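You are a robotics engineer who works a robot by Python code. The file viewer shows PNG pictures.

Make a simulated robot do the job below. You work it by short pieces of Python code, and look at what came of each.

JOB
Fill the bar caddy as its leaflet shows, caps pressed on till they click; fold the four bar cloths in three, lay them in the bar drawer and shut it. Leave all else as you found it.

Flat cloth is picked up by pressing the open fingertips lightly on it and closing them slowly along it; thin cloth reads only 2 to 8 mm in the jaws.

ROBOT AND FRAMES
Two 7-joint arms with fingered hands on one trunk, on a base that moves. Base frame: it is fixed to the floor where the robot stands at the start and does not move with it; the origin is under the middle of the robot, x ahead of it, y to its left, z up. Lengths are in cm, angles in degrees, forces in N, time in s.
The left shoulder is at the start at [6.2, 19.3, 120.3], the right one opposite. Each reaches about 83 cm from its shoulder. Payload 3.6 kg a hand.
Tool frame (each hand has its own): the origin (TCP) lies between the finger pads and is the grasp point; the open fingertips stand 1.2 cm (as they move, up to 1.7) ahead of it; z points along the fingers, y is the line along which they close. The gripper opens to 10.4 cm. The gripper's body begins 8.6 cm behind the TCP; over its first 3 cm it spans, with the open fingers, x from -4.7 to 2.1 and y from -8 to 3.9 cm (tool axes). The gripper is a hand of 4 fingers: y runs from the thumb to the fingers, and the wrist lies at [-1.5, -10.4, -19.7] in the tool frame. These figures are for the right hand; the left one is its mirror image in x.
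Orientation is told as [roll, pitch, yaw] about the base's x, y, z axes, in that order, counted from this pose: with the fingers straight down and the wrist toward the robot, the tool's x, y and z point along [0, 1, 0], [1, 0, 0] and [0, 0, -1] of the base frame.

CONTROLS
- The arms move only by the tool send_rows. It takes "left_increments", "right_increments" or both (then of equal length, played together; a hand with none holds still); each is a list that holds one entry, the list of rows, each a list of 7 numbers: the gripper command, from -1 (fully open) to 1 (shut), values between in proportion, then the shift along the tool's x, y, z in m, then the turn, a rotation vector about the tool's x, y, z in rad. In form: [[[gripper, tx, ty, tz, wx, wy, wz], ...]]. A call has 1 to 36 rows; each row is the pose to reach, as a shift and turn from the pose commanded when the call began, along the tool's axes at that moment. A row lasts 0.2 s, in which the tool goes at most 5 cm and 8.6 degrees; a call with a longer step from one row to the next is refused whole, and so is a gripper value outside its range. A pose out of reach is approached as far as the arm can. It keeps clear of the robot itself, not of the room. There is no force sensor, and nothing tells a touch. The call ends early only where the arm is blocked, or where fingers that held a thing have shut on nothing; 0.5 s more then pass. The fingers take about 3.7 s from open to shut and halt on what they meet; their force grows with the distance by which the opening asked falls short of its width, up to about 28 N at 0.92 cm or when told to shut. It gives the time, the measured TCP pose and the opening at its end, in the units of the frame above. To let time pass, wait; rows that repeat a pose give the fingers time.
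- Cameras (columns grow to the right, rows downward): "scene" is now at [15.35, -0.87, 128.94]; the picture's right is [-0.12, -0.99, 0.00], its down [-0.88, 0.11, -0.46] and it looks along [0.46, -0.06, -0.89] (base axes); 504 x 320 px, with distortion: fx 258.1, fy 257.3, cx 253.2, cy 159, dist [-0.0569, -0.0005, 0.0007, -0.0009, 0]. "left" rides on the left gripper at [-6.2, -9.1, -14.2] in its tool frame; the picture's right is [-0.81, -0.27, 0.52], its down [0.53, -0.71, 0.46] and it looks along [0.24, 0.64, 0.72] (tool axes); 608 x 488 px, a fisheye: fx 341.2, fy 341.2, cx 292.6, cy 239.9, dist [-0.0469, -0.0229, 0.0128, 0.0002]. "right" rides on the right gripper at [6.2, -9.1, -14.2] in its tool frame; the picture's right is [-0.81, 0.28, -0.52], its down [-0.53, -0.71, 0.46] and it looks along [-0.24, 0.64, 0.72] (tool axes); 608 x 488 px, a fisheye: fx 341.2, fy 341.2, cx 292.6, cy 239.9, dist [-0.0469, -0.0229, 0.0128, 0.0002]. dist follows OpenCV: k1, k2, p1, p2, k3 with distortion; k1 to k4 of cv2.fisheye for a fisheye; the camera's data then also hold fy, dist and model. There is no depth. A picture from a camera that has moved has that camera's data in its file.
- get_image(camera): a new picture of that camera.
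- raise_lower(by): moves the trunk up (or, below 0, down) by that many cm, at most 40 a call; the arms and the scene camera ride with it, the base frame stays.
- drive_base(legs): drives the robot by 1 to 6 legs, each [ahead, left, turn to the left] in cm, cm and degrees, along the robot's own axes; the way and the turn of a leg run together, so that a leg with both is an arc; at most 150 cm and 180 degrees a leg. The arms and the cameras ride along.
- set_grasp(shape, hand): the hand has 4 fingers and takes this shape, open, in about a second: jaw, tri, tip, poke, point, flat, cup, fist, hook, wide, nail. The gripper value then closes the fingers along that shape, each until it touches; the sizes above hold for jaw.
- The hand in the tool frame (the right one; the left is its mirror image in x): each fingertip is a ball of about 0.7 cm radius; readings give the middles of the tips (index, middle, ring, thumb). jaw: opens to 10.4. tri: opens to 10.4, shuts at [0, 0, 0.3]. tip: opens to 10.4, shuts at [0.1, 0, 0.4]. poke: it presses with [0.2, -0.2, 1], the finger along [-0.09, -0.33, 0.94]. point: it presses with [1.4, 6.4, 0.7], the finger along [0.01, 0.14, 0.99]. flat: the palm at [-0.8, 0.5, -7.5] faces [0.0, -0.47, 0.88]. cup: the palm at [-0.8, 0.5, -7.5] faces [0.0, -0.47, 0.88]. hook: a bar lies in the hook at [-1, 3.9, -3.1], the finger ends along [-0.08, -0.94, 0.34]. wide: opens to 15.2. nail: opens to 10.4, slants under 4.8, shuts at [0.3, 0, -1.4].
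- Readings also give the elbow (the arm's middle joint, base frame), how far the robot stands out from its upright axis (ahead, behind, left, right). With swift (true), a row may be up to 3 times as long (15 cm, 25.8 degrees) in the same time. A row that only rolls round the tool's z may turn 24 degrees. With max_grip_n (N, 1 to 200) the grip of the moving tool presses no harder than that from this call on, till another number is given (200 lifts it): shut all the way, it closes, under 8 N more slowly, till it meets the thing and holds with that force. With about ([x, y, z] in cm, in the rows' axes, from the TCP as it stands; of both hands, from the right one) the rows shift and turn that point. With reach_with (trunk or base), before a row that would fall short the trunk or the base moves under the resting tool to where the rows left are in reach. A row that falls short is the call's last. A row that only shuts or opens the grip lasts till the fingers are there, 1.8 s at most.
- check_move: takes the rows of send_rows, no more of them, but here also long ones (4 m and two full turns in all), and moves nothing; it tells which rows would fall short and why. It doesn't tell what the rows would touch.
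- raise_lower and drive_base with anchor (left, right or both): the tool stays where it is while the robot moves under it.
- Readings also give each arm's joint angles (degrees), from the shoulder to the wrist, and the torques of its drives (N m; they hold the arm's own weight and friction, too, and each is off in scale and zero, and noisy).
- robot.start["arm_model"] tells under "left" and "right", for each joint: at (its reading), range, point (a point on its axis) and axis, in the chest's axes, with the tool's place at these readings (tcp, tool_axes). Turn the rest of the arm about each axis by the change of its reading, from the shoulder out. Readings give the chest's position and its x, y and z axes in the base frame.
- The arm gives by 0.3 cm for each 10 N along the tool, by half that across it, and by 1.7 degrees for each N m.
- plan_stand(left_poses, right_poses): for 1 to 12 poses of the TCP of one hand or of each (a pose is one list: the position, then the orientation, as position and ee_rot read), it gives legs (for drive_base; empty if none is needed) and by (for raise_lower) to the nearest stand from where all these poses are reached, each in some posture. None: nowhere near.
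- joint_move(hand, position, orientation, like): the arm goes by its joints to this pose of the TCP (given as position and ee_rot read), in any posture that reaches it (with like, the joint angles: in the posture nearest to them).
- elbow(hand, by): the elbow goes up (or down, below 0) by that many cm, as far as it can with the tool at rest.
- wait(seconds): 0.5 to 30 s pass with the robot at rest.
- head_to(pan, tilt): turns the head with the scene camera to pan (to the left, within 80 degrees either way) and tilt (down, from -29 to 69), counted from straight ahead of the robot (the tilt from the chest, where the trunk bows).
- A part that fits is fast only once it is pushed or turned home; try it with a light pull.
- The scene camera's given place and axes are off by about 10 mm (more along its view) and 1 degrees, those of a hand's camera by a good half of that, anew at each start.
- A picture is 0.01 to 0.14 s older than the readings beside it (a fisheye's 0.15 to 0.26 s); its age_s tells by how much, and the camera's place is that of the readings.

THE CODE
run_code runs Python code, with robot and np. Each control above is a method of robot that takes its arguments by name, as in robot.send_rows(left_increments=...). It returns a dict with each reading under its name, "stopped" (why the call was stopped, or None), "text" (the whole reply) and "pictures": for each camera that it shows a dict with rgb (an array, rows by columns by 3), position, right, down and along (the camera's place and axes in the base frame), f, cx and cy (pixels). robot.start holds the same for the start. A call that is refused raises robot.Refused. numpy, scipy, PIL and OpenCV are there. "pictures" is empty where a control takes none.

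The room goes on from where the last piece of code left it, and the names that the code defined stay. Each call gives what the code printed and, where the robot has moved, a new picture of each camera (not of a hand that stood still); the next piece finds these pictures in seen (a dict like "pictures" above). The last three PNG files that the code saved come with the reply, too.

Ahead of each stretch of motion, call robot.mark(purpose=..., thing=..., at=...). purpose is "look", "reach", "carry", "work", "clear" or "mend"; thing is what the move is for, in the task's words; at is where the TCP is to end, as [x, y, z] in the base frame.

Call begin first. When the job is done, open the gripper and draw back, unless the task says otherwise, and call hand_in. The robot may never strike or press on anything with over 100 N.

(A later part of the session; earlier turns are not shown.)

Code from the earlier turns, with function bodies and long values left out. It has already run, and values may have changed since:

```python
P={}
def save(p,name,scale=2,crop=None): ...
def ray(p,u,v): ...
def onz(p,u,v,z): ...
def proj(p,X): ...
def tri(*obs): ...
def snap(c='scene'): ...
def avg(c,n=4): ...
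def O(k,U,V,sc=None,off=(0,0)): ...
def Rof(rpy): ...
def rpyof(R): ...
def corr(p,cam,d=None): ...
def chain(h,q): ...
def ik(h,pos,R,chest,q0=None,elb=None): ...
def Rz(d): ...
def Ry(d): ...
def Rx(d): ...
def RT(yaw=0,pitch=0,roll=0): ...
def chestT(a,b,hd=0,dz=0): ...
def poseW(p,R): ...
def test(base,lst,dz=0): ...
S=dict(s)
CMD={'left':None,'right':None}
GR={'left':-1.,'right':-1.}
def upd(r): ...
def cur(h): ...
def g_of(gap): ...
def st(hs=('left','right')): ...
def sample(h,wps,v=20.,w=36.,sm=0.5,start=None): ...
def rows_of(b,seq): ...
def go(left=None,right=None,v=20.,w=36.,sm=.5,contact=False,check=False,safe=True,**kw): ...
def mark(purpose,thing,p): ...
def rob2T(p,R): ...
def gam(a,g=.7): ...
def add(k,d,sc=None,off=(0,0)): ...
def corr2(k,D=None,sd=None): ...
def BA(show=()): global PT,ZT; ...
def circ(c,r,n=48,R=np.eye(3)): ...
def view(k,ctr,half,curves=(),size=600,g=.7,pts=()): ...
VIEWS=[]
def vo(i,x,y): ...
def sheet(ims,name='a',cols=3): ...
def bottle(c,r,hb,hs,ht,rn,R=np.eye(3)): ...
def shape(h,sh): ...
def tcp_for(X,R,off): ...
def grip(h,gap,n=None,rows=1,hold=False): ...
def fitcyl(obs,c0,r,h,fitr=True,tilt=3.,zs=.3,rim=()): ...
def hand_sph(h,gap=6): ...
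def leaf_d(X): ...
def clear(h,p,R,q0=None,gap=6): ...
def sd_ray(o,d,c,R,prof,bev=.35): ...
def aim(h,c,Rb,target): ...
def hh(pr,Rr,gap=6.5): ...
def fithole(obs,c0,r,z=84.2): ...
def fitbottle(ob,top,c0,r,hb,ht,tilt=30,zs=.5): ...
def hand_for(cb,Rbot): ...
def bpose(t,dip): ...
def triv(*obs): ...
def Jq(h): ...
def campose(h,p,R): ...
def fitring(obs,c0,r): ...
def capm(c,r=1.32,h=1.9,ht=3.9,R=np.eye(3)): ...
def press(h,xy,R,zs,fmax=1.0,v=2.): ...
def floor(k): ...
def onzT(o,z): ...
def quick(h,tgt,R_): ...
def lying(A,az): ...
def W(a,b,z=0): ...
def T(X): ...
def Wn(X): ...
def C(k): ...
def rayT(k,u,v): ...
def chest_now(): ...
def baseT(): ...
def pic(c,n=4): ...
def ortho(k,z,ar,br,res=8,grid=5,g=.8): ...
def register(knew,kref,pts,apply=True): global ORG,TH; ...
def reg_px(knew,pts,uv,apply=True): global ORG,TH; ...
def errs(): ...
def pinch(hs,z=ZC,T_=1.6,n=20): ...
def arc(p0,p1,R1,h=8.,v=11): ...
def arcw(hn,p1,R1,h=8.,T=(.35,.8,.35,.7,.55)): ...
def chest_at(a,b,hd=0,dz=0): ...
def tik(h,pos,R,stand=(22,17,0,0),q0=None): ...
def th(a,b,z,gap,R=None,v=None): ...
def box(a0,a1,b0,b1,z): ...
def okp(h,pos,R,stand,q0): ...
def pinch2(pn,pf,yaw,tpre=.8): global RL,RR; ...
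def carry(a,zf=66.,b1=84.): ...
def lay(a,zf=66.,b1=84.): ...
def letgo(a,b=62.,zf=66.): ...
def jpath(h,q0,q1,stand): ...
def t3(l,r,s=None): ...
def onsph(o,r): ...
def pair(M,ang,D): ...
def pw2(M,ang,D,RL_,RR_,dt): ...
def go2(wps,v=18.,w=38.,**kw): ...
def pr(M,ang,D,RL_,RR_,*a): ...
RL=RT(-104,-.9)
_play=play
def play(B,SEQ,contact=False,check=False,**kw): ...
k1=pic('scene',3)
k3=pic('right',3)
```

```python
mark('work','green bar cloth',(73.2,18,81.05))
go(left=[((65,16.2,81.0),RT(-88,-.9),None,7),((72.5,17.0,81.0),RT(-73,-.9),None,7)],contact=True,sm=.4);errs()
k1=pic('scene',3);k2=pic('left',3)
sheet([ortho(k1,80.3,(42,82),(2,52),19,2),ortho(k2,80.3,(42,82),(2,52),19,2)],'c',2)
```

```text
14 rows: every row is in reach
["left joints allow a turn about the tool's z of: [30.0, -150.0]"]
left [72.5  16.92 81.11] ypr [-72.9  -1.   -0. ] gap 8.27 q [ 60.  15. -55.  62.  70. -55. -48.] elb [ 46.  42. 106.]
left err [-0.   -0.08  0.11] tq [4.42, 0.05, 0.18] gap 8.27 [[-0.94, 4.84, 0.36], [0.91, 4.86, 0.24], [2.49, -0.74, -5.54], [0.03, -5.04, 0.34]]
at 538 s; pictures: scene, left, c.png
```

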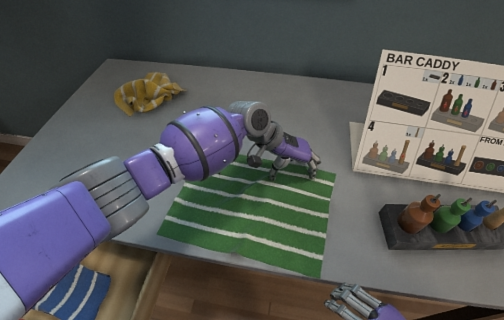

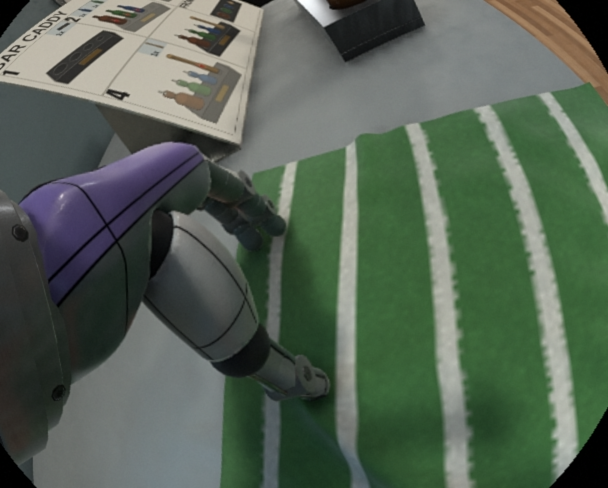

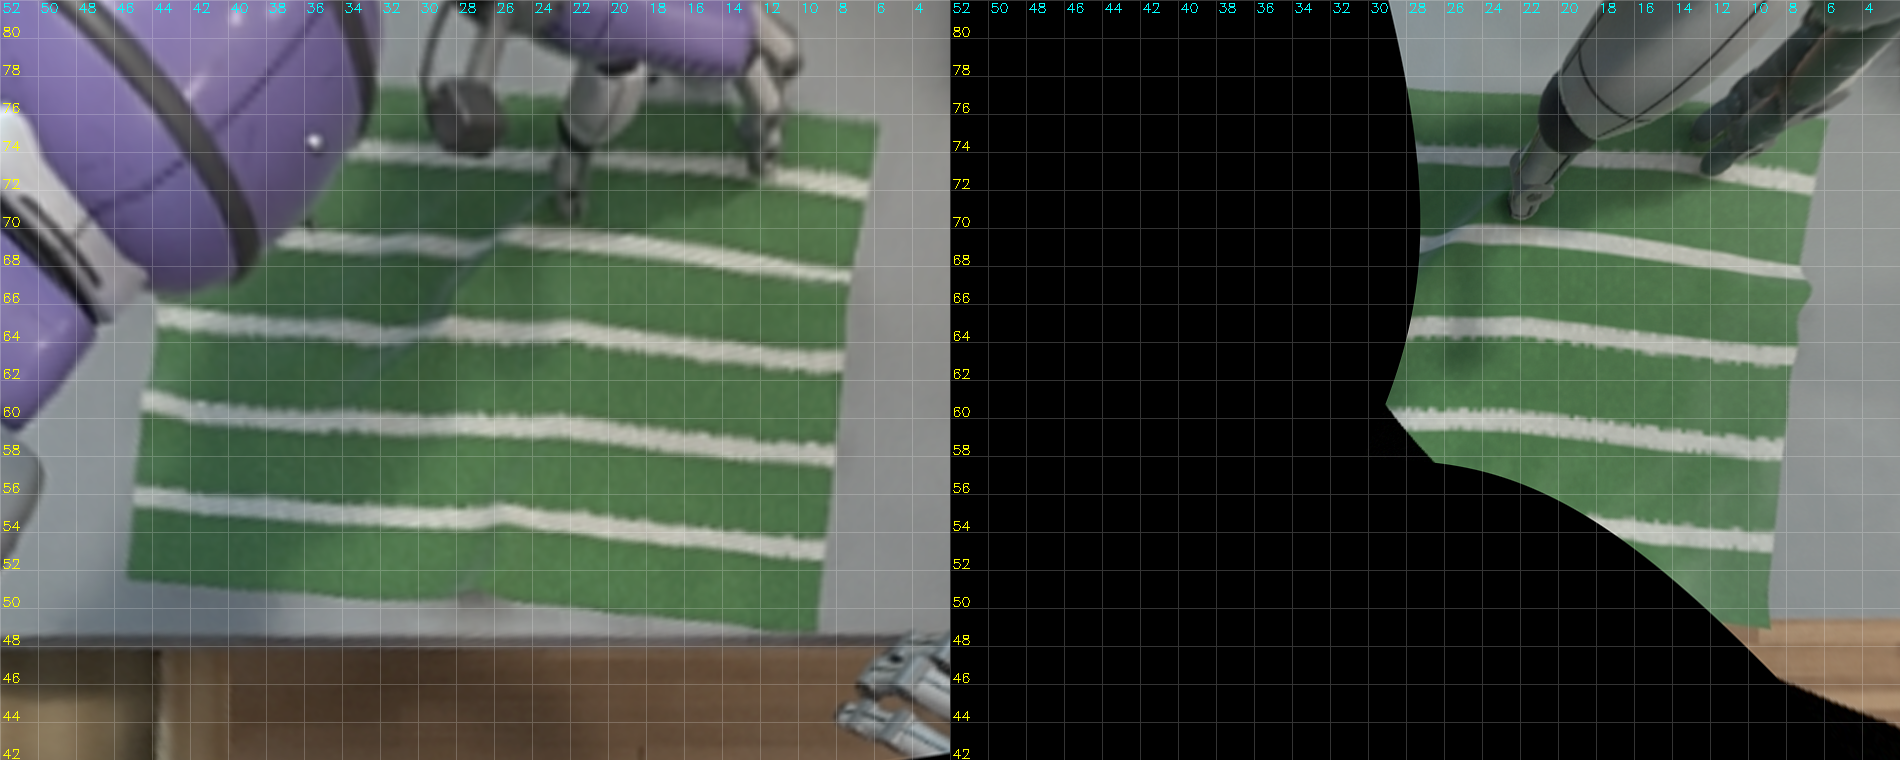

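```python
mark('reach','green bar cloth',(74.1,18.2,81))
try:
    go2([(((72.6,17,83),None),((43,8,86),RT(62,-22)),.4),(((74.1,18.2,83),RT(-96,-1.2),6.7),((52.5,20.8,84),RT(84,-1.2),6.7))],sm=.3)
    pinch2((52.5,20.8),(74.1,18.2),-6,.3)
except RuntimeError as e: print(e)
k1=pic('scene',4);k2=pic('left');k3=pic('right')
save(ortho(k1,80,(44,84),(-2,50),14,2),'a')
sheet([view(k2,(330,280),150),view(k3,(290,310),150)],'b',2)
```

```text
8 rows: every row is in reach
["left joints allow a turn about the tool's z of: [0.0, -120.0]", "right joints allow a turn about the tool's z of: [130.0, -110.0]"]
left [74.13 18.17 83.06] ypr [-96.2  -1.4   0.1] gap 6.79 q [ 70.   7. -53.  38.  84. -70. -84.] elb [ 50.  38. 110.]
right [52.49 20.82 84.05] ypr [84.1 -1.   0. ] gap 6.64 q [ 73.  34. -97. 110.  56. -39.  -4.] elb [ 47. -17. 112.]
20 rows: every row is in reach
["left joints allow a turn about the tool's z of: [0.0, -130.0]", "right joints allow a turn about the tool's z of: [140.0, -100.0]"]
left [74.11 18.2  81.09] ypr [-95.7  -1.    0. ] gap 0.76 q [ 71.   4. -52.  30.  84. -69. -88.] elb [ 51.  36. 110.]
right [52.58 20.9  81.21] ypr [84.  -1.6  0. ] gap 0.65 q [ 70.  33. -98. 105.  56. -35.  -6.] elb [ 46. -17. 110.]
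left err [ 0.01 -0.    0.12] tq [3.81, 0.21, -0.19] gap 0.76 [[-0.83, 1.0, 0.21], [0.92, 0.65, 0.18], [2.58, -0.4, -6.59], [-0.3, -0.27, -0.01]]
right err [0.08 0.1  0.16] tq [2.88, 0.05, 0.03] gap 0.65 [[0.51, 1.02, 0.43], [-1.11, 0.96, 0.23], [-2.86, 0.62, 0.05], [-0.03, -0.25, -0.03]]
at 549 s; pictures: scene, right, left, a.png, b.png
```

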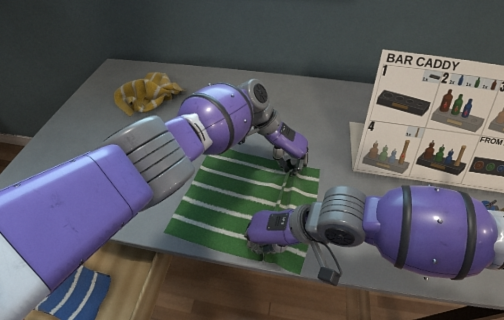

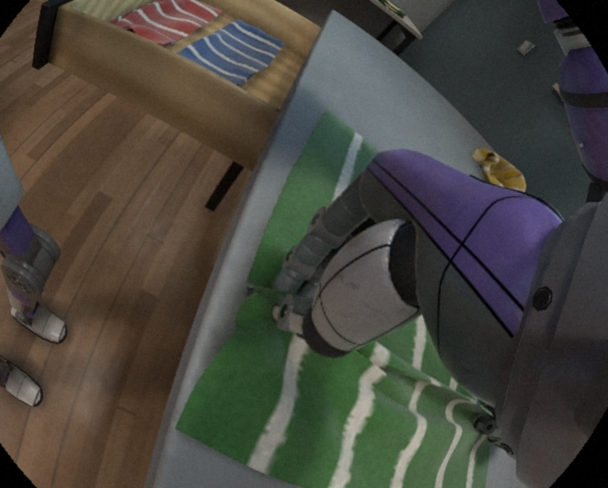

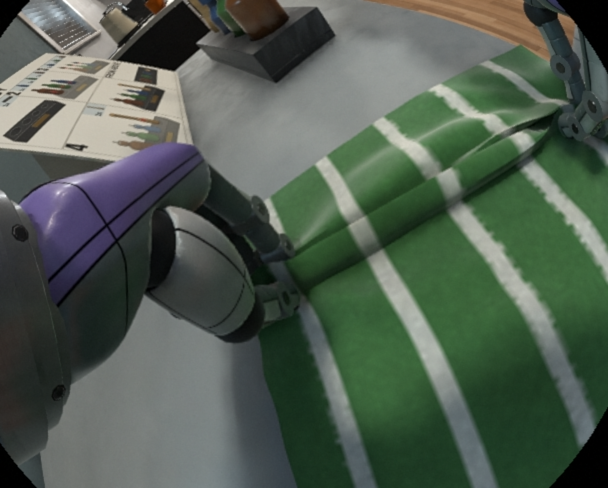

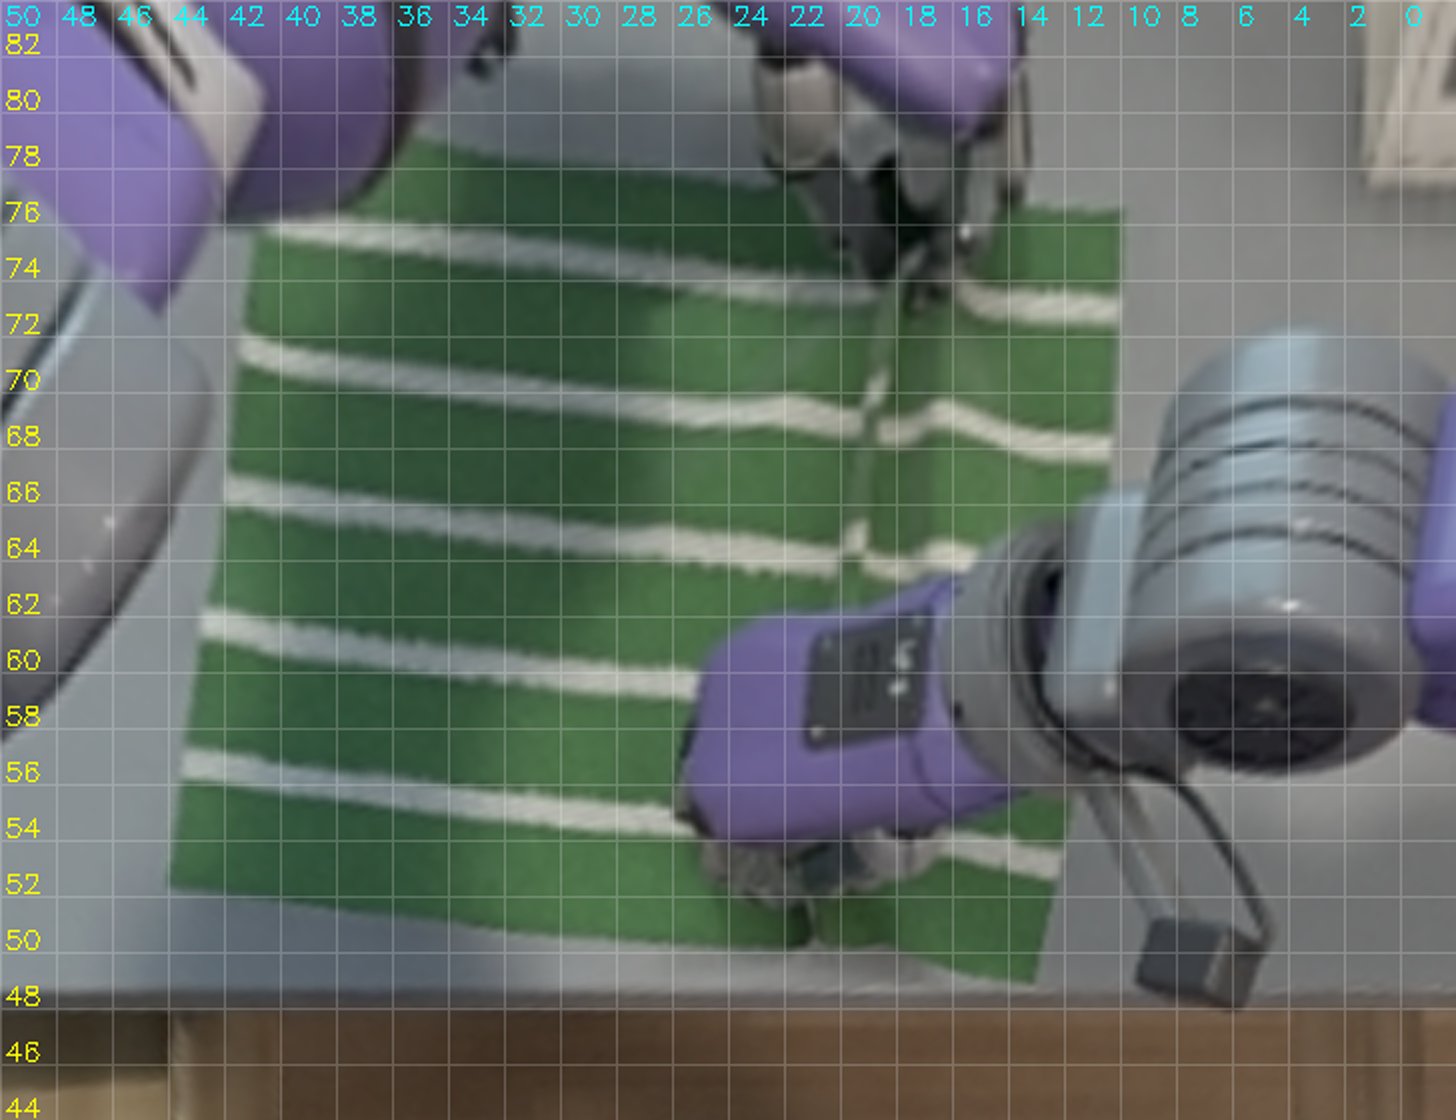

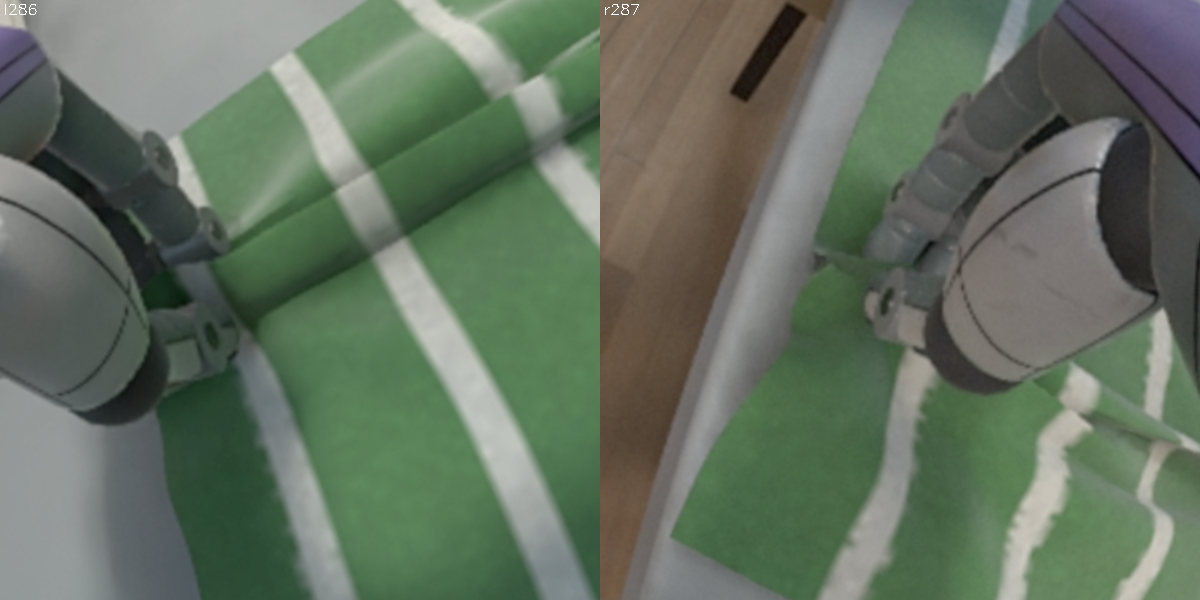

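```python
mark('work','green bar cloth',(75.9,38.6,82.4))
RL=RT(-92,3);RR=RT(84,5)
Lw=arcw('left',(75.9,38.6,82.4),RL,7.3);Rw=arcw('right',(54.4,41.2,82.4),RR,7.3)
go(left=Lw,right=Rw,sm=.4)
k1=pic('scene',4);k2=pic('left');k3=pic('right')
sheet([ortho(k2,80.5,(44,82),(24,50),18,2),ortho(k3,80.5,(44,82),(24,50),18,2),ortho(k1,80.5,(44,82),(24,50),18,2)],'b',3)
```

```text
16 rows: every row is in reach
["left joints allow a turn about the tool's z of: [0.0, -90.0]", "right joints allow a turn about the tool's z of: [80.0, -40.0]"]
left [75.8  38.62 82.42] ypr [-91.8   3.2   0. ] gap 0.33 q [  74.   20.  -48.   23.   86.  -78. -102.] elb [ 51.  45. 113.]
right [54.52 41.22 82.44] ypr [84.1  4.6 -0.3] gap 0.44 q [ 70.  -7. -93.  71.  56. -49.  -3.] elb [ 49.   5. 109.]
at 553 s; pictures: scene, right, left, b.png
```

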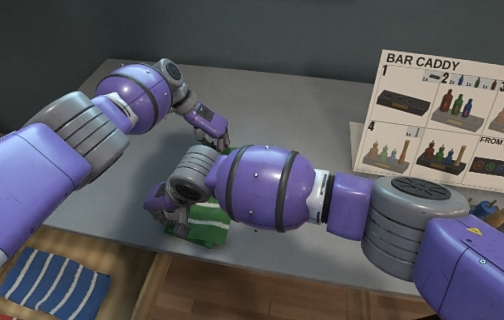

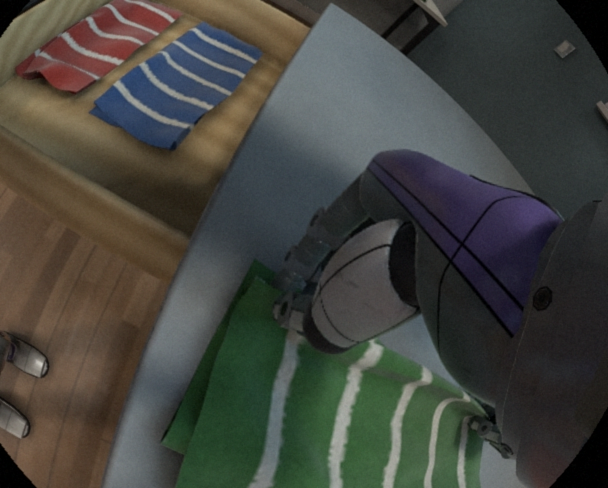

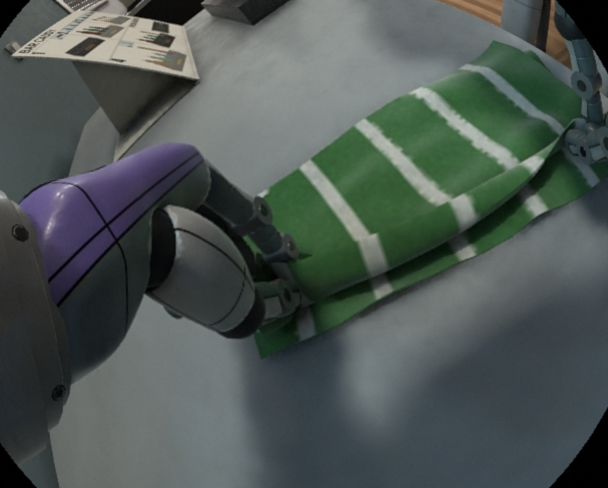

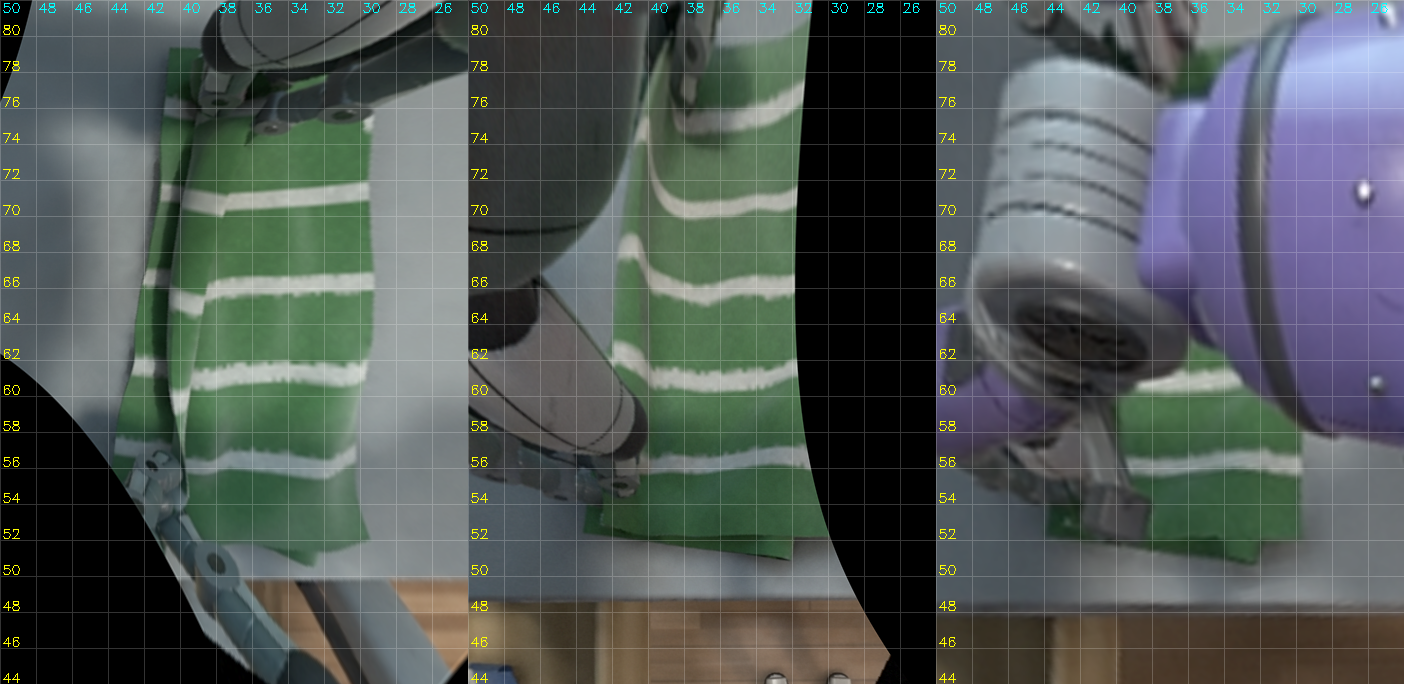

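```python
mark('carry','folded green bar cloth',(68.3,38.8,82.4))
go2([(((73.4,38.8,82.4),None),((52.0,41.9,82.4),None),.6)],sm=.3)
r=upd(robot.drive_base(legs=[[-5,0,0]]));print(r['stopped'],baseT());st()
k1=pic('scene',4);k2=pic('left');k3=pic('right')
sheet([ortho(k2,80.5,(40,78),(24,50),18,2),ortho(k3,80.5,(40,78),(24,50),18,2),ortho(k1,80.5,(40,78),(24,50),18,2)],'b',3)
```

```text
5 rows: every row is in reach
["left joints allow a turn about the tool's z of: [10.0, -90.0]", "right joints allow a turn about the tool's z of: [70.0, -40.0]"]
left [73.41 38.81 82.39] ypr [-91.8   3.2   0. ] gap 0.33 q [ 66.  28. -48.  44.  86. -77. -92.] elb [ 47.  49. 110.]
right [51.96 41.95 82.47] ypr [84.1  4.6 -0.3] gap 0.44 q [ 69.  -8. -94.  75.  52. -50.   2.] elb [ 48.   5. 108.]
None (array([15.2 , 17.48]), np.float64(0.01979469755874419))
left [68.36 38.82 82.49] ypr [-91.8   3.2   0.1] gap 0.33 q [ 66.  28. -48.  44.  86. -77. -93.] elb [ 42.  49. 110.]
right [46.92 41.93 82.47] ypr [84.   4.6 -0.4] gap 0.44 q [ 69.  -8. -94.  75.  52. -50.   2.] elb [ 43.   5. 108.]
at 557 s; pictures: scene, right, left, b.png
```

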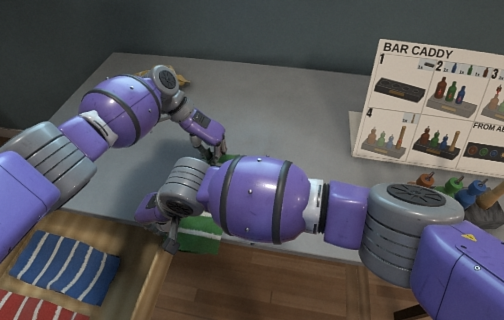

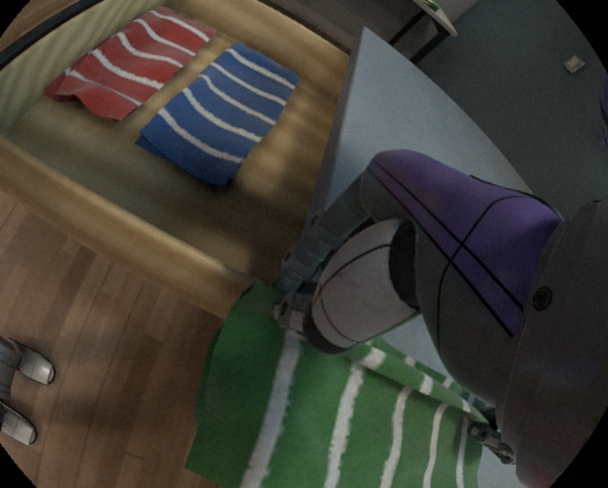

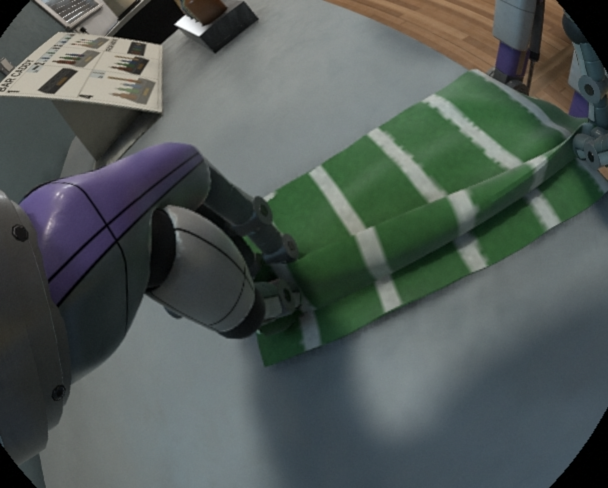

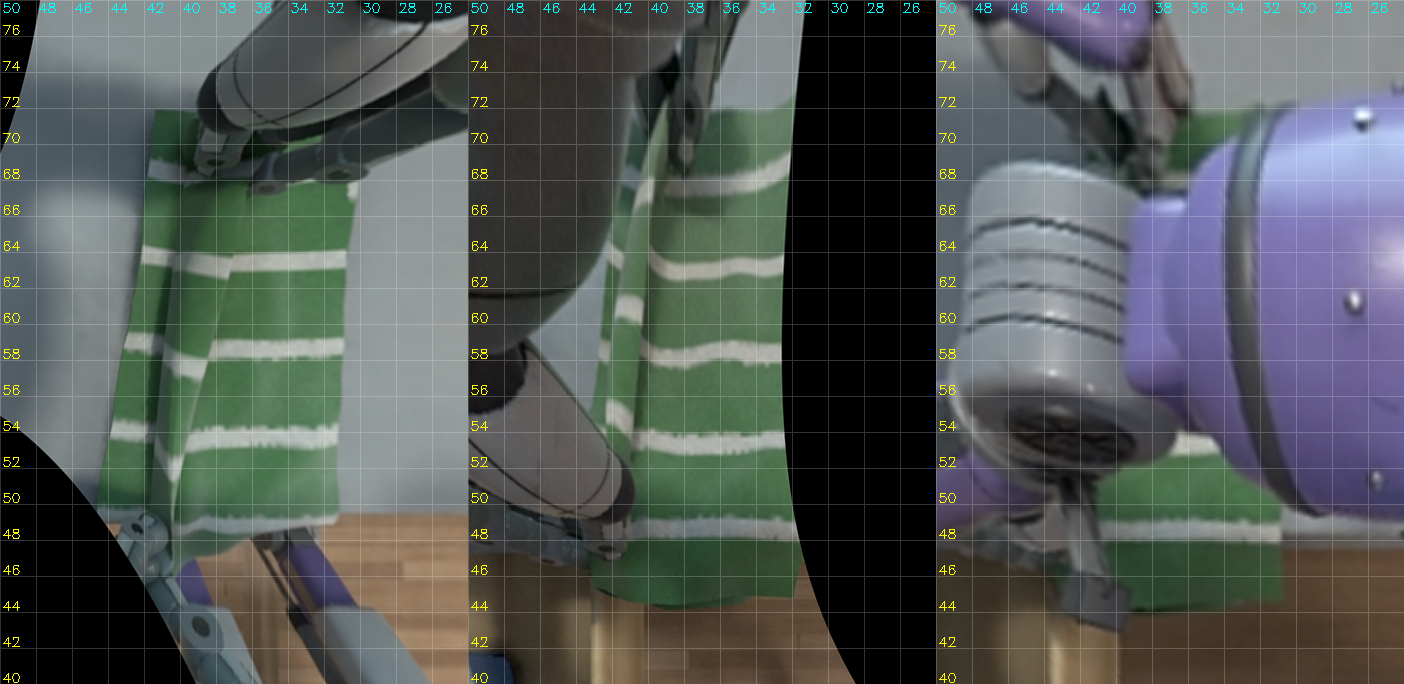

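```python
mark('reach','folded green bar cloth',(43,37,82))
base=[((68.6,42.6,82.1),RT(-84,0),4.2),((68.2,43.4,86.5),RT(-78,0),6.0,10)]
Lw=base+[((55,39,88),RT(0,-25),7.5),((43,37.3,82.5),RT(0,-58),9)]
Rw=[((47.2,44.9,82.2),None,4.2),((47.3,45.0,86.5),None,6.0,10),((51,14,90),RT(80,0),6.7,24)]
try: go(left=Lw,right=Rw,w=40)
except RuntimeError as e: print(e)
k1=pic('scene',4);k2=pic('left');k3=pic('right')
VIEWS.clear()
sheet([view(k1,(50,37,80),50,size=640),view(k2,(47,37,79),130,size=640),view(k3,(48,35,79),60,size=640)],'c',3)
save(ortho(k1,81,(40,78),(24,50),18,2),'a')
```

```text
28 rows: every row is in reach
["left joints allow a turn about the tool's z of: [240.0, 0.0]", "right joints allow a turn about the tool's z of: [100.0, -180.0]"]
left [43.06 37.33 82.43] ypr [ -0.1 -58.1   0.3] gap 9.05 q [-28.  -2.   6. 100.  -8.  41.   9.] elb [ -1.  36. 103.]
right [51.1  14.01 89.94] ypr [80.3  0.  -0.1] gap 6.82 q [ 75.  46. -87. 116.  69. -46. -12.] elb [ 39. -23. 115.]
at 563 s; pictures: scene, right, left, c.png, a.png
```

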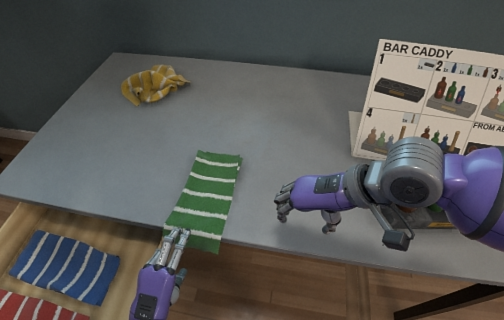

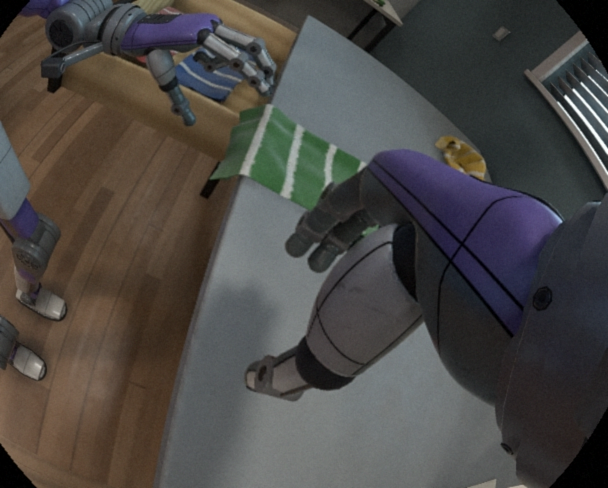

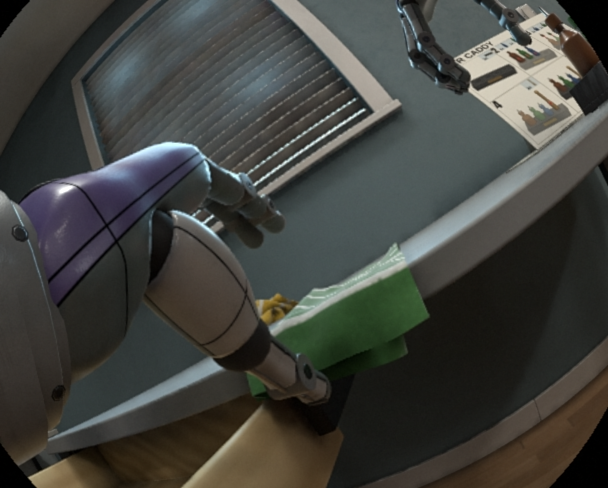

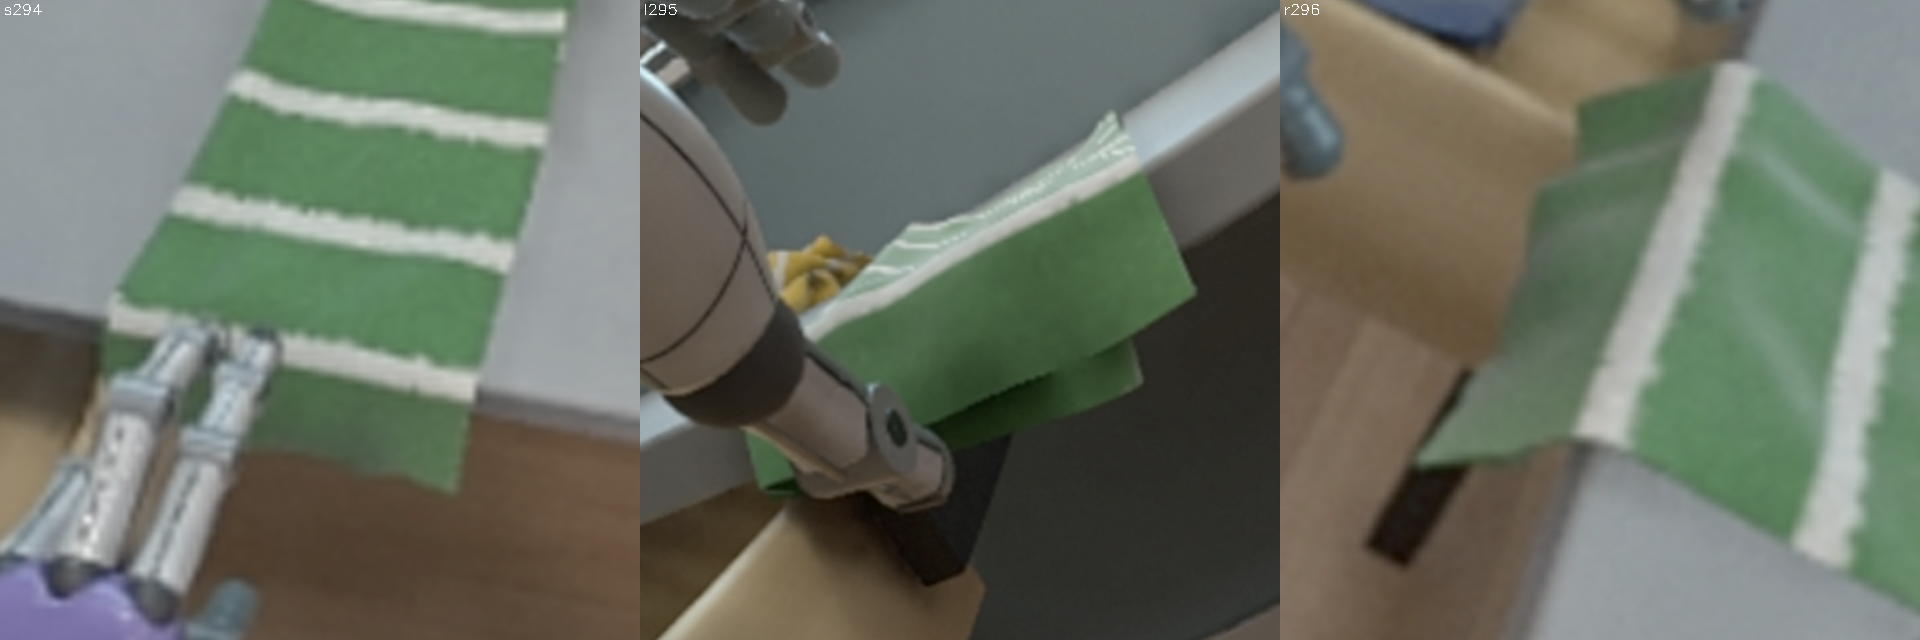

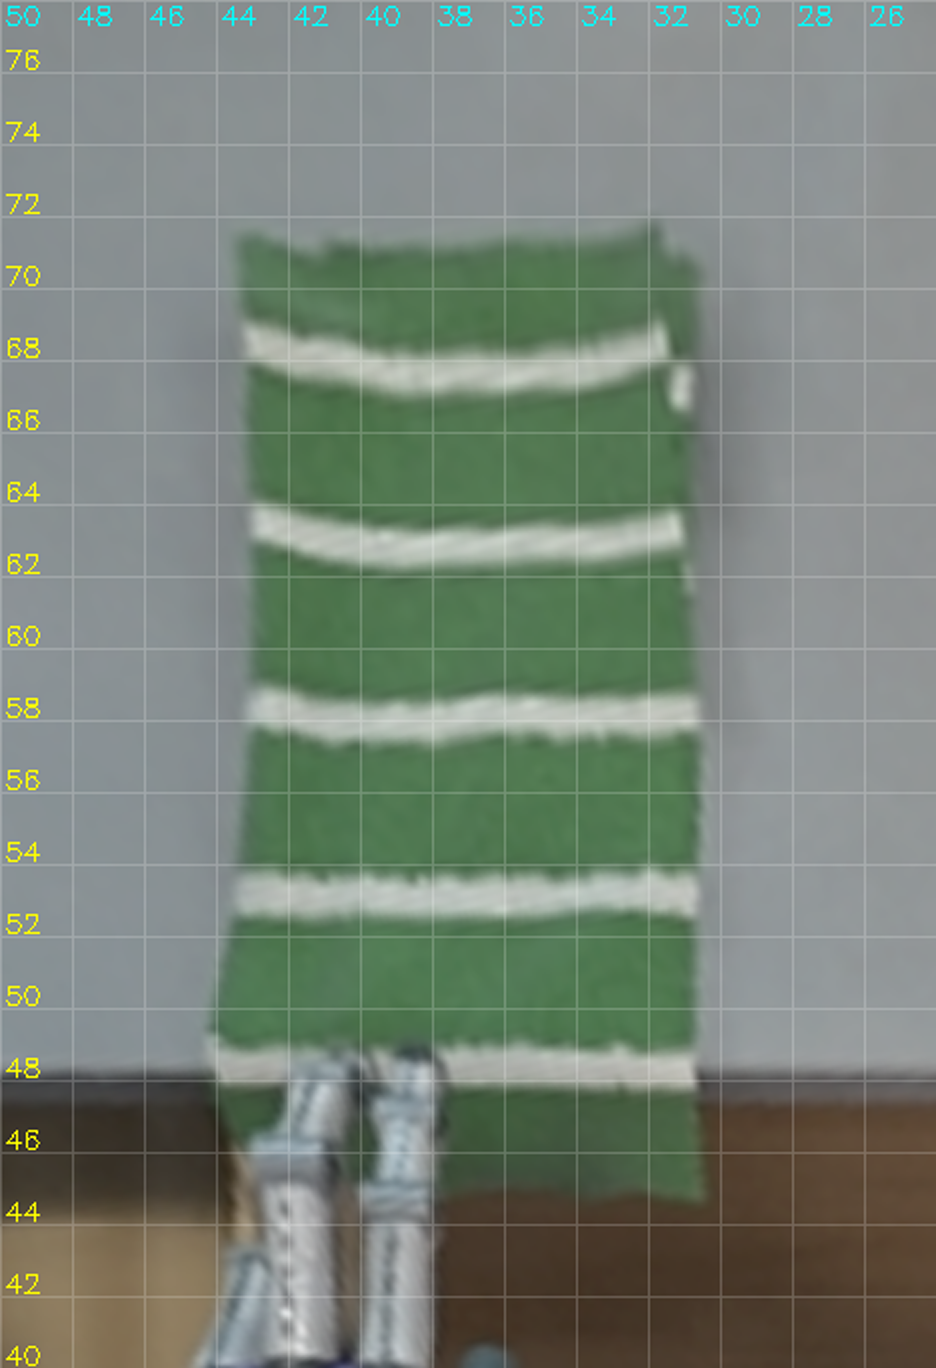

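```python
print('corner',triv(vo(0,457,492),vo(1,1196-640,291),vo(2,1415-1280,467)))
for nm,o in(('bot r',vo(1,1140-640,380)),('mid bot',vo(1,960-640,450))):
    p,d=rayT(*o)
    for a in(46,47,48.3): print(nm,p+d*(a-p[0])/d[0])
shape('left','jaw')
RE=RT(4,-62);B_=37.2
SC=[th(43.8,B_-.3,73.8,9.2,v=10),th(49.0,B_,73.0,9.2,v=8),th(48.9,B_,75.3,6.6,v=5),th(47.3,B_,76.5,5,v=5),th(46.6,B_,78.0,3.2,v=5)]
go(left=SC,sm=.3)
k2=pic('left');k3=pic('right')
sheet([view(k2,(310,310),130),view(k3,(47,36,80),70)],'b',2)
```

```text
corner (array([45.95, 31.26, 76.67]), [0.01, 0.15, 0.15])
bot r [46.   33.62 75.5 ]
bot r [47.   33.75 75.19]
bot r [48.3  33.92 74.78]
mid bot [46.   38.52 76.07]
mid bot [47.   38.89 75.79]
mid bot [48.3  39.39 75.42]
[[-0.56, 5.65, 0.32], [1.19, 5.74, 0.41], [2.84, 5.06, 0.2], [-0.09, -5.84, 0.22]]
18 rows: every row is in reach
["left joints allow a turn about the tool's z of: [280.0, 0.0]"]
left [47.46 37.21 80.18] ypr [  3.9 -61.8  -0.1] gap 3.11 q [-18.  -2.   3.  88.   1.  46.  -0.] elb [  4.  36. 100.]
at 568 s; pictures: scene, left, b.png
```

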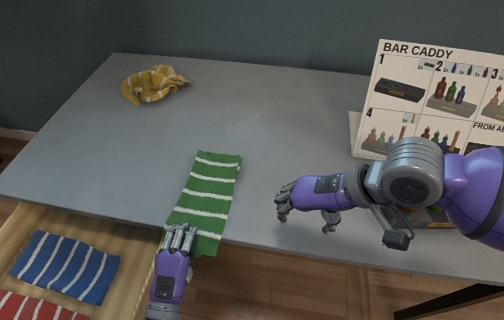

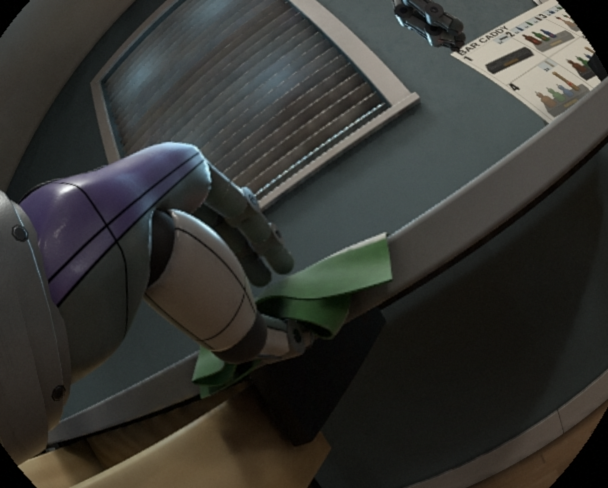

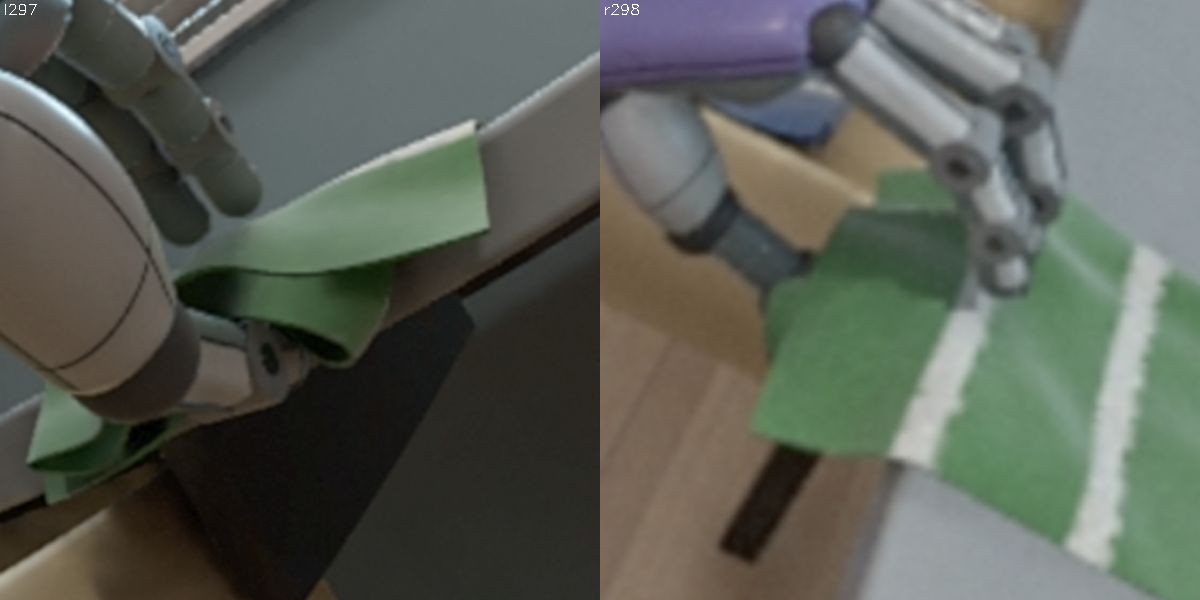

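```python
CL=[((46.8,B_,80.2),None,0,None,1.1),(None,None,None,None,.2)]
cw=[((44,39,88),RT(10,-64),None,14),((37,52,100),RT(45,-66),None,20),((26,72,102),RT(80,-62),None,22),((22.3,84,96),RT(90,-55),None,14)]
go(left=CL+cw+lay(22.3,67.6),check=True)
go(left=CL,sm=.2,max_grip_n=15)
mark('carry','folded green bar cloth',(22.3,62.5,70.6))
go(left=cw)
k2=pic('left');k3=pic('right')
sheet([view(k2,(330,330),170),view(k3,(22.3,85,72),80,curves=[box(16,29,86,86.1,71)])],'b',2)
```

```text
44 rows: every row is in reach
8 rows: every row is in reach
["left joints allow a turn about the tool's z of: [280.0, 0.0]"]
left [46.76 37.22 80.21] ypr [  4.  -61.9  -0.1] gap 0.0 q [-19.  -2.   3.  88.   1.  46.  -0.] elb [  3.  36. 100.]
21 rows: every row is in reach
["left joints allow a turn about the tool's z of: [80.0, -320.0]"]
left [22.35 84.   95.92] ypr [ 90.6 -55.   -0.6] gap 0.0 q [-39.  21.  37. 113. 124.  68. -71.] elb [ -3.  49. 109.]
at 575 s; pictures: scene, left, b.png
```

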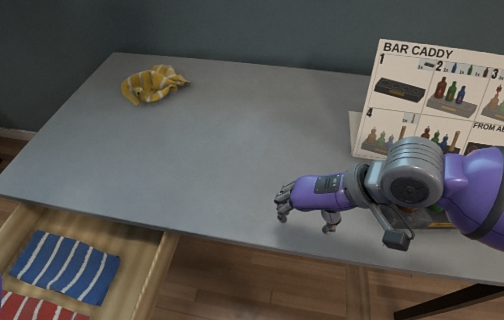

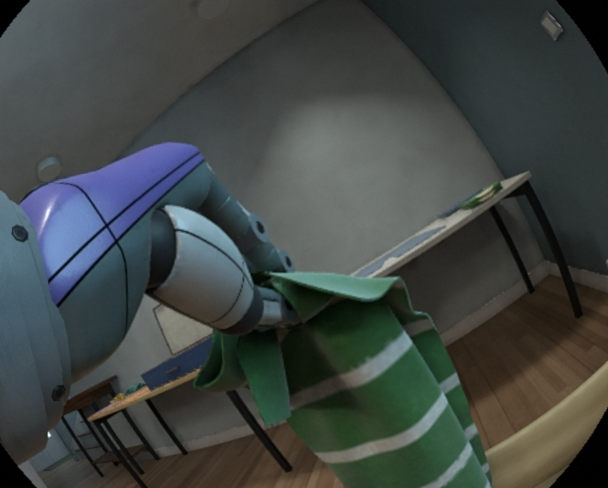

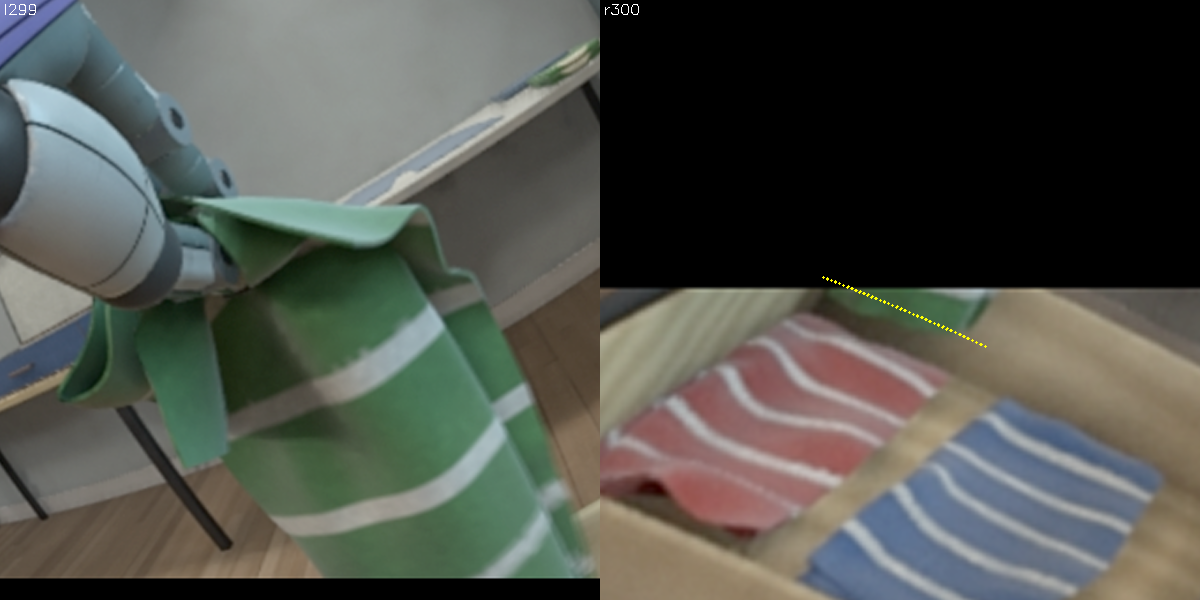

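```python
print(list(P)[-14:])
VIEWS.clear()
sheet([view('r293',(22,62,67),60,size=640,g=.55),view('l212',(22,62,67),80,size=640,g=.55),view('s294',(24,64,67),40,size=640)],'c',3)
```

```text
['r287', 's288', 'l289', 'r290', 's291', 'l292', 'r293', 's294', 'l295', 'r296', 'l297', 'r298', 'l299', 'r300']
at 575 s; pictures: c.png
```

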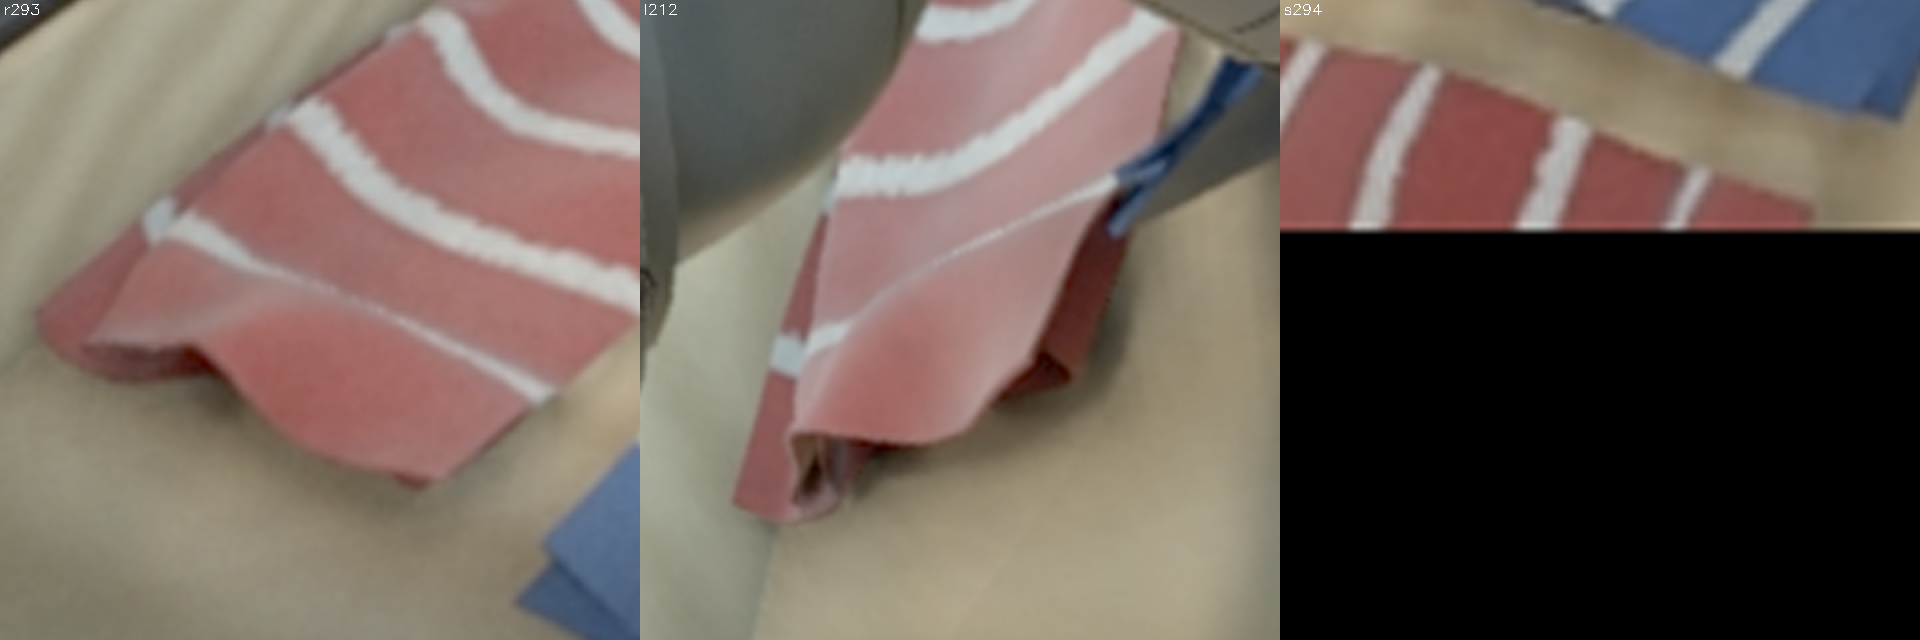

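```python
print(triv(vo(0,435,478),vo(1,1035-640,355)),triv(vo(0,85,347),vo(1,793-640,433)),triv(vo(0,38,318),vo(1,735-640,502)),triv(vo(0,545,395),vo(1,1115-640,182)),triv(vo(0,300,112),vo(1,842-640,175)))
p,d=rayT(*vo(0,195,348))
for b in(58,59,60):print(p+d*(b-p[1])/d[1])
```

```text
(array([28.3 , 58.07, 68.89]), [0.1, 0.1]) (array([17.76, 58.56, 67.72]), [0.86, 0.86]) (array([16.69, 57.21, 68.49]), [0.17, 0.17]) (array([28.69, 61.9 , 68.36]), [0.0, 0.0]) (array([17.05, 66.69, 68.57]), [0.15, 0.15])
[21.19 58.   68.85]
[20.37 59.   67.63]
[19.55 60.   66.41]
at 575 s; pictures: none, as the robot has not moved
```

```python
go(left=lay(22.3,68.0,84.3))
k2=pic('left');k3=pic('right');ims=[view(k2,(380,280),200),view(k3,(22.3,72,69),80)]
mark('clear','folded green bar cloth',(40,64,88))
for end in([((36,66,88),RT(70,-30),6.7,20)],[((38,68,90),RT(65,-40),6.7,20)],[((30,64,86),RT(80,-25),6.7,20)]):
    if go(left=letgo(22.3,62.3,68.2)+end,check=True): break
go(left=letgo(22.3,62.3,68.2)+end)
k1=pic('scene');k2=pic('left');k3=pic('right');ims+=[view(k3,(28,72,67),90)]
sheet(ims,'b',3)
```

```text
19 rows: every row is in reach
["left joints allow a turn about the tool's z of: [160.0, -60.0]"]
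left [22.1  62.3  71.05] ypr [ 89.6 -21.9   0.2] gap 0.0 q [-31.  13.   5. 101. 130.  71. -60.] elb [ -1.  44. 104.]
17 rows: every row is in reach
17 rows: every row is in reach
["left joints allow a turn about the tool's z of: [70.0, -290.0]"]
left [36.04 66.03 88.03] ypr [ 70.  -29.9   0.1] gap 6.63 q [-33.  29.  12. 129. 140.  77. -85.] elb [  0.  52. 107.]
at 585 s; pictures: scene, left, b.png
```

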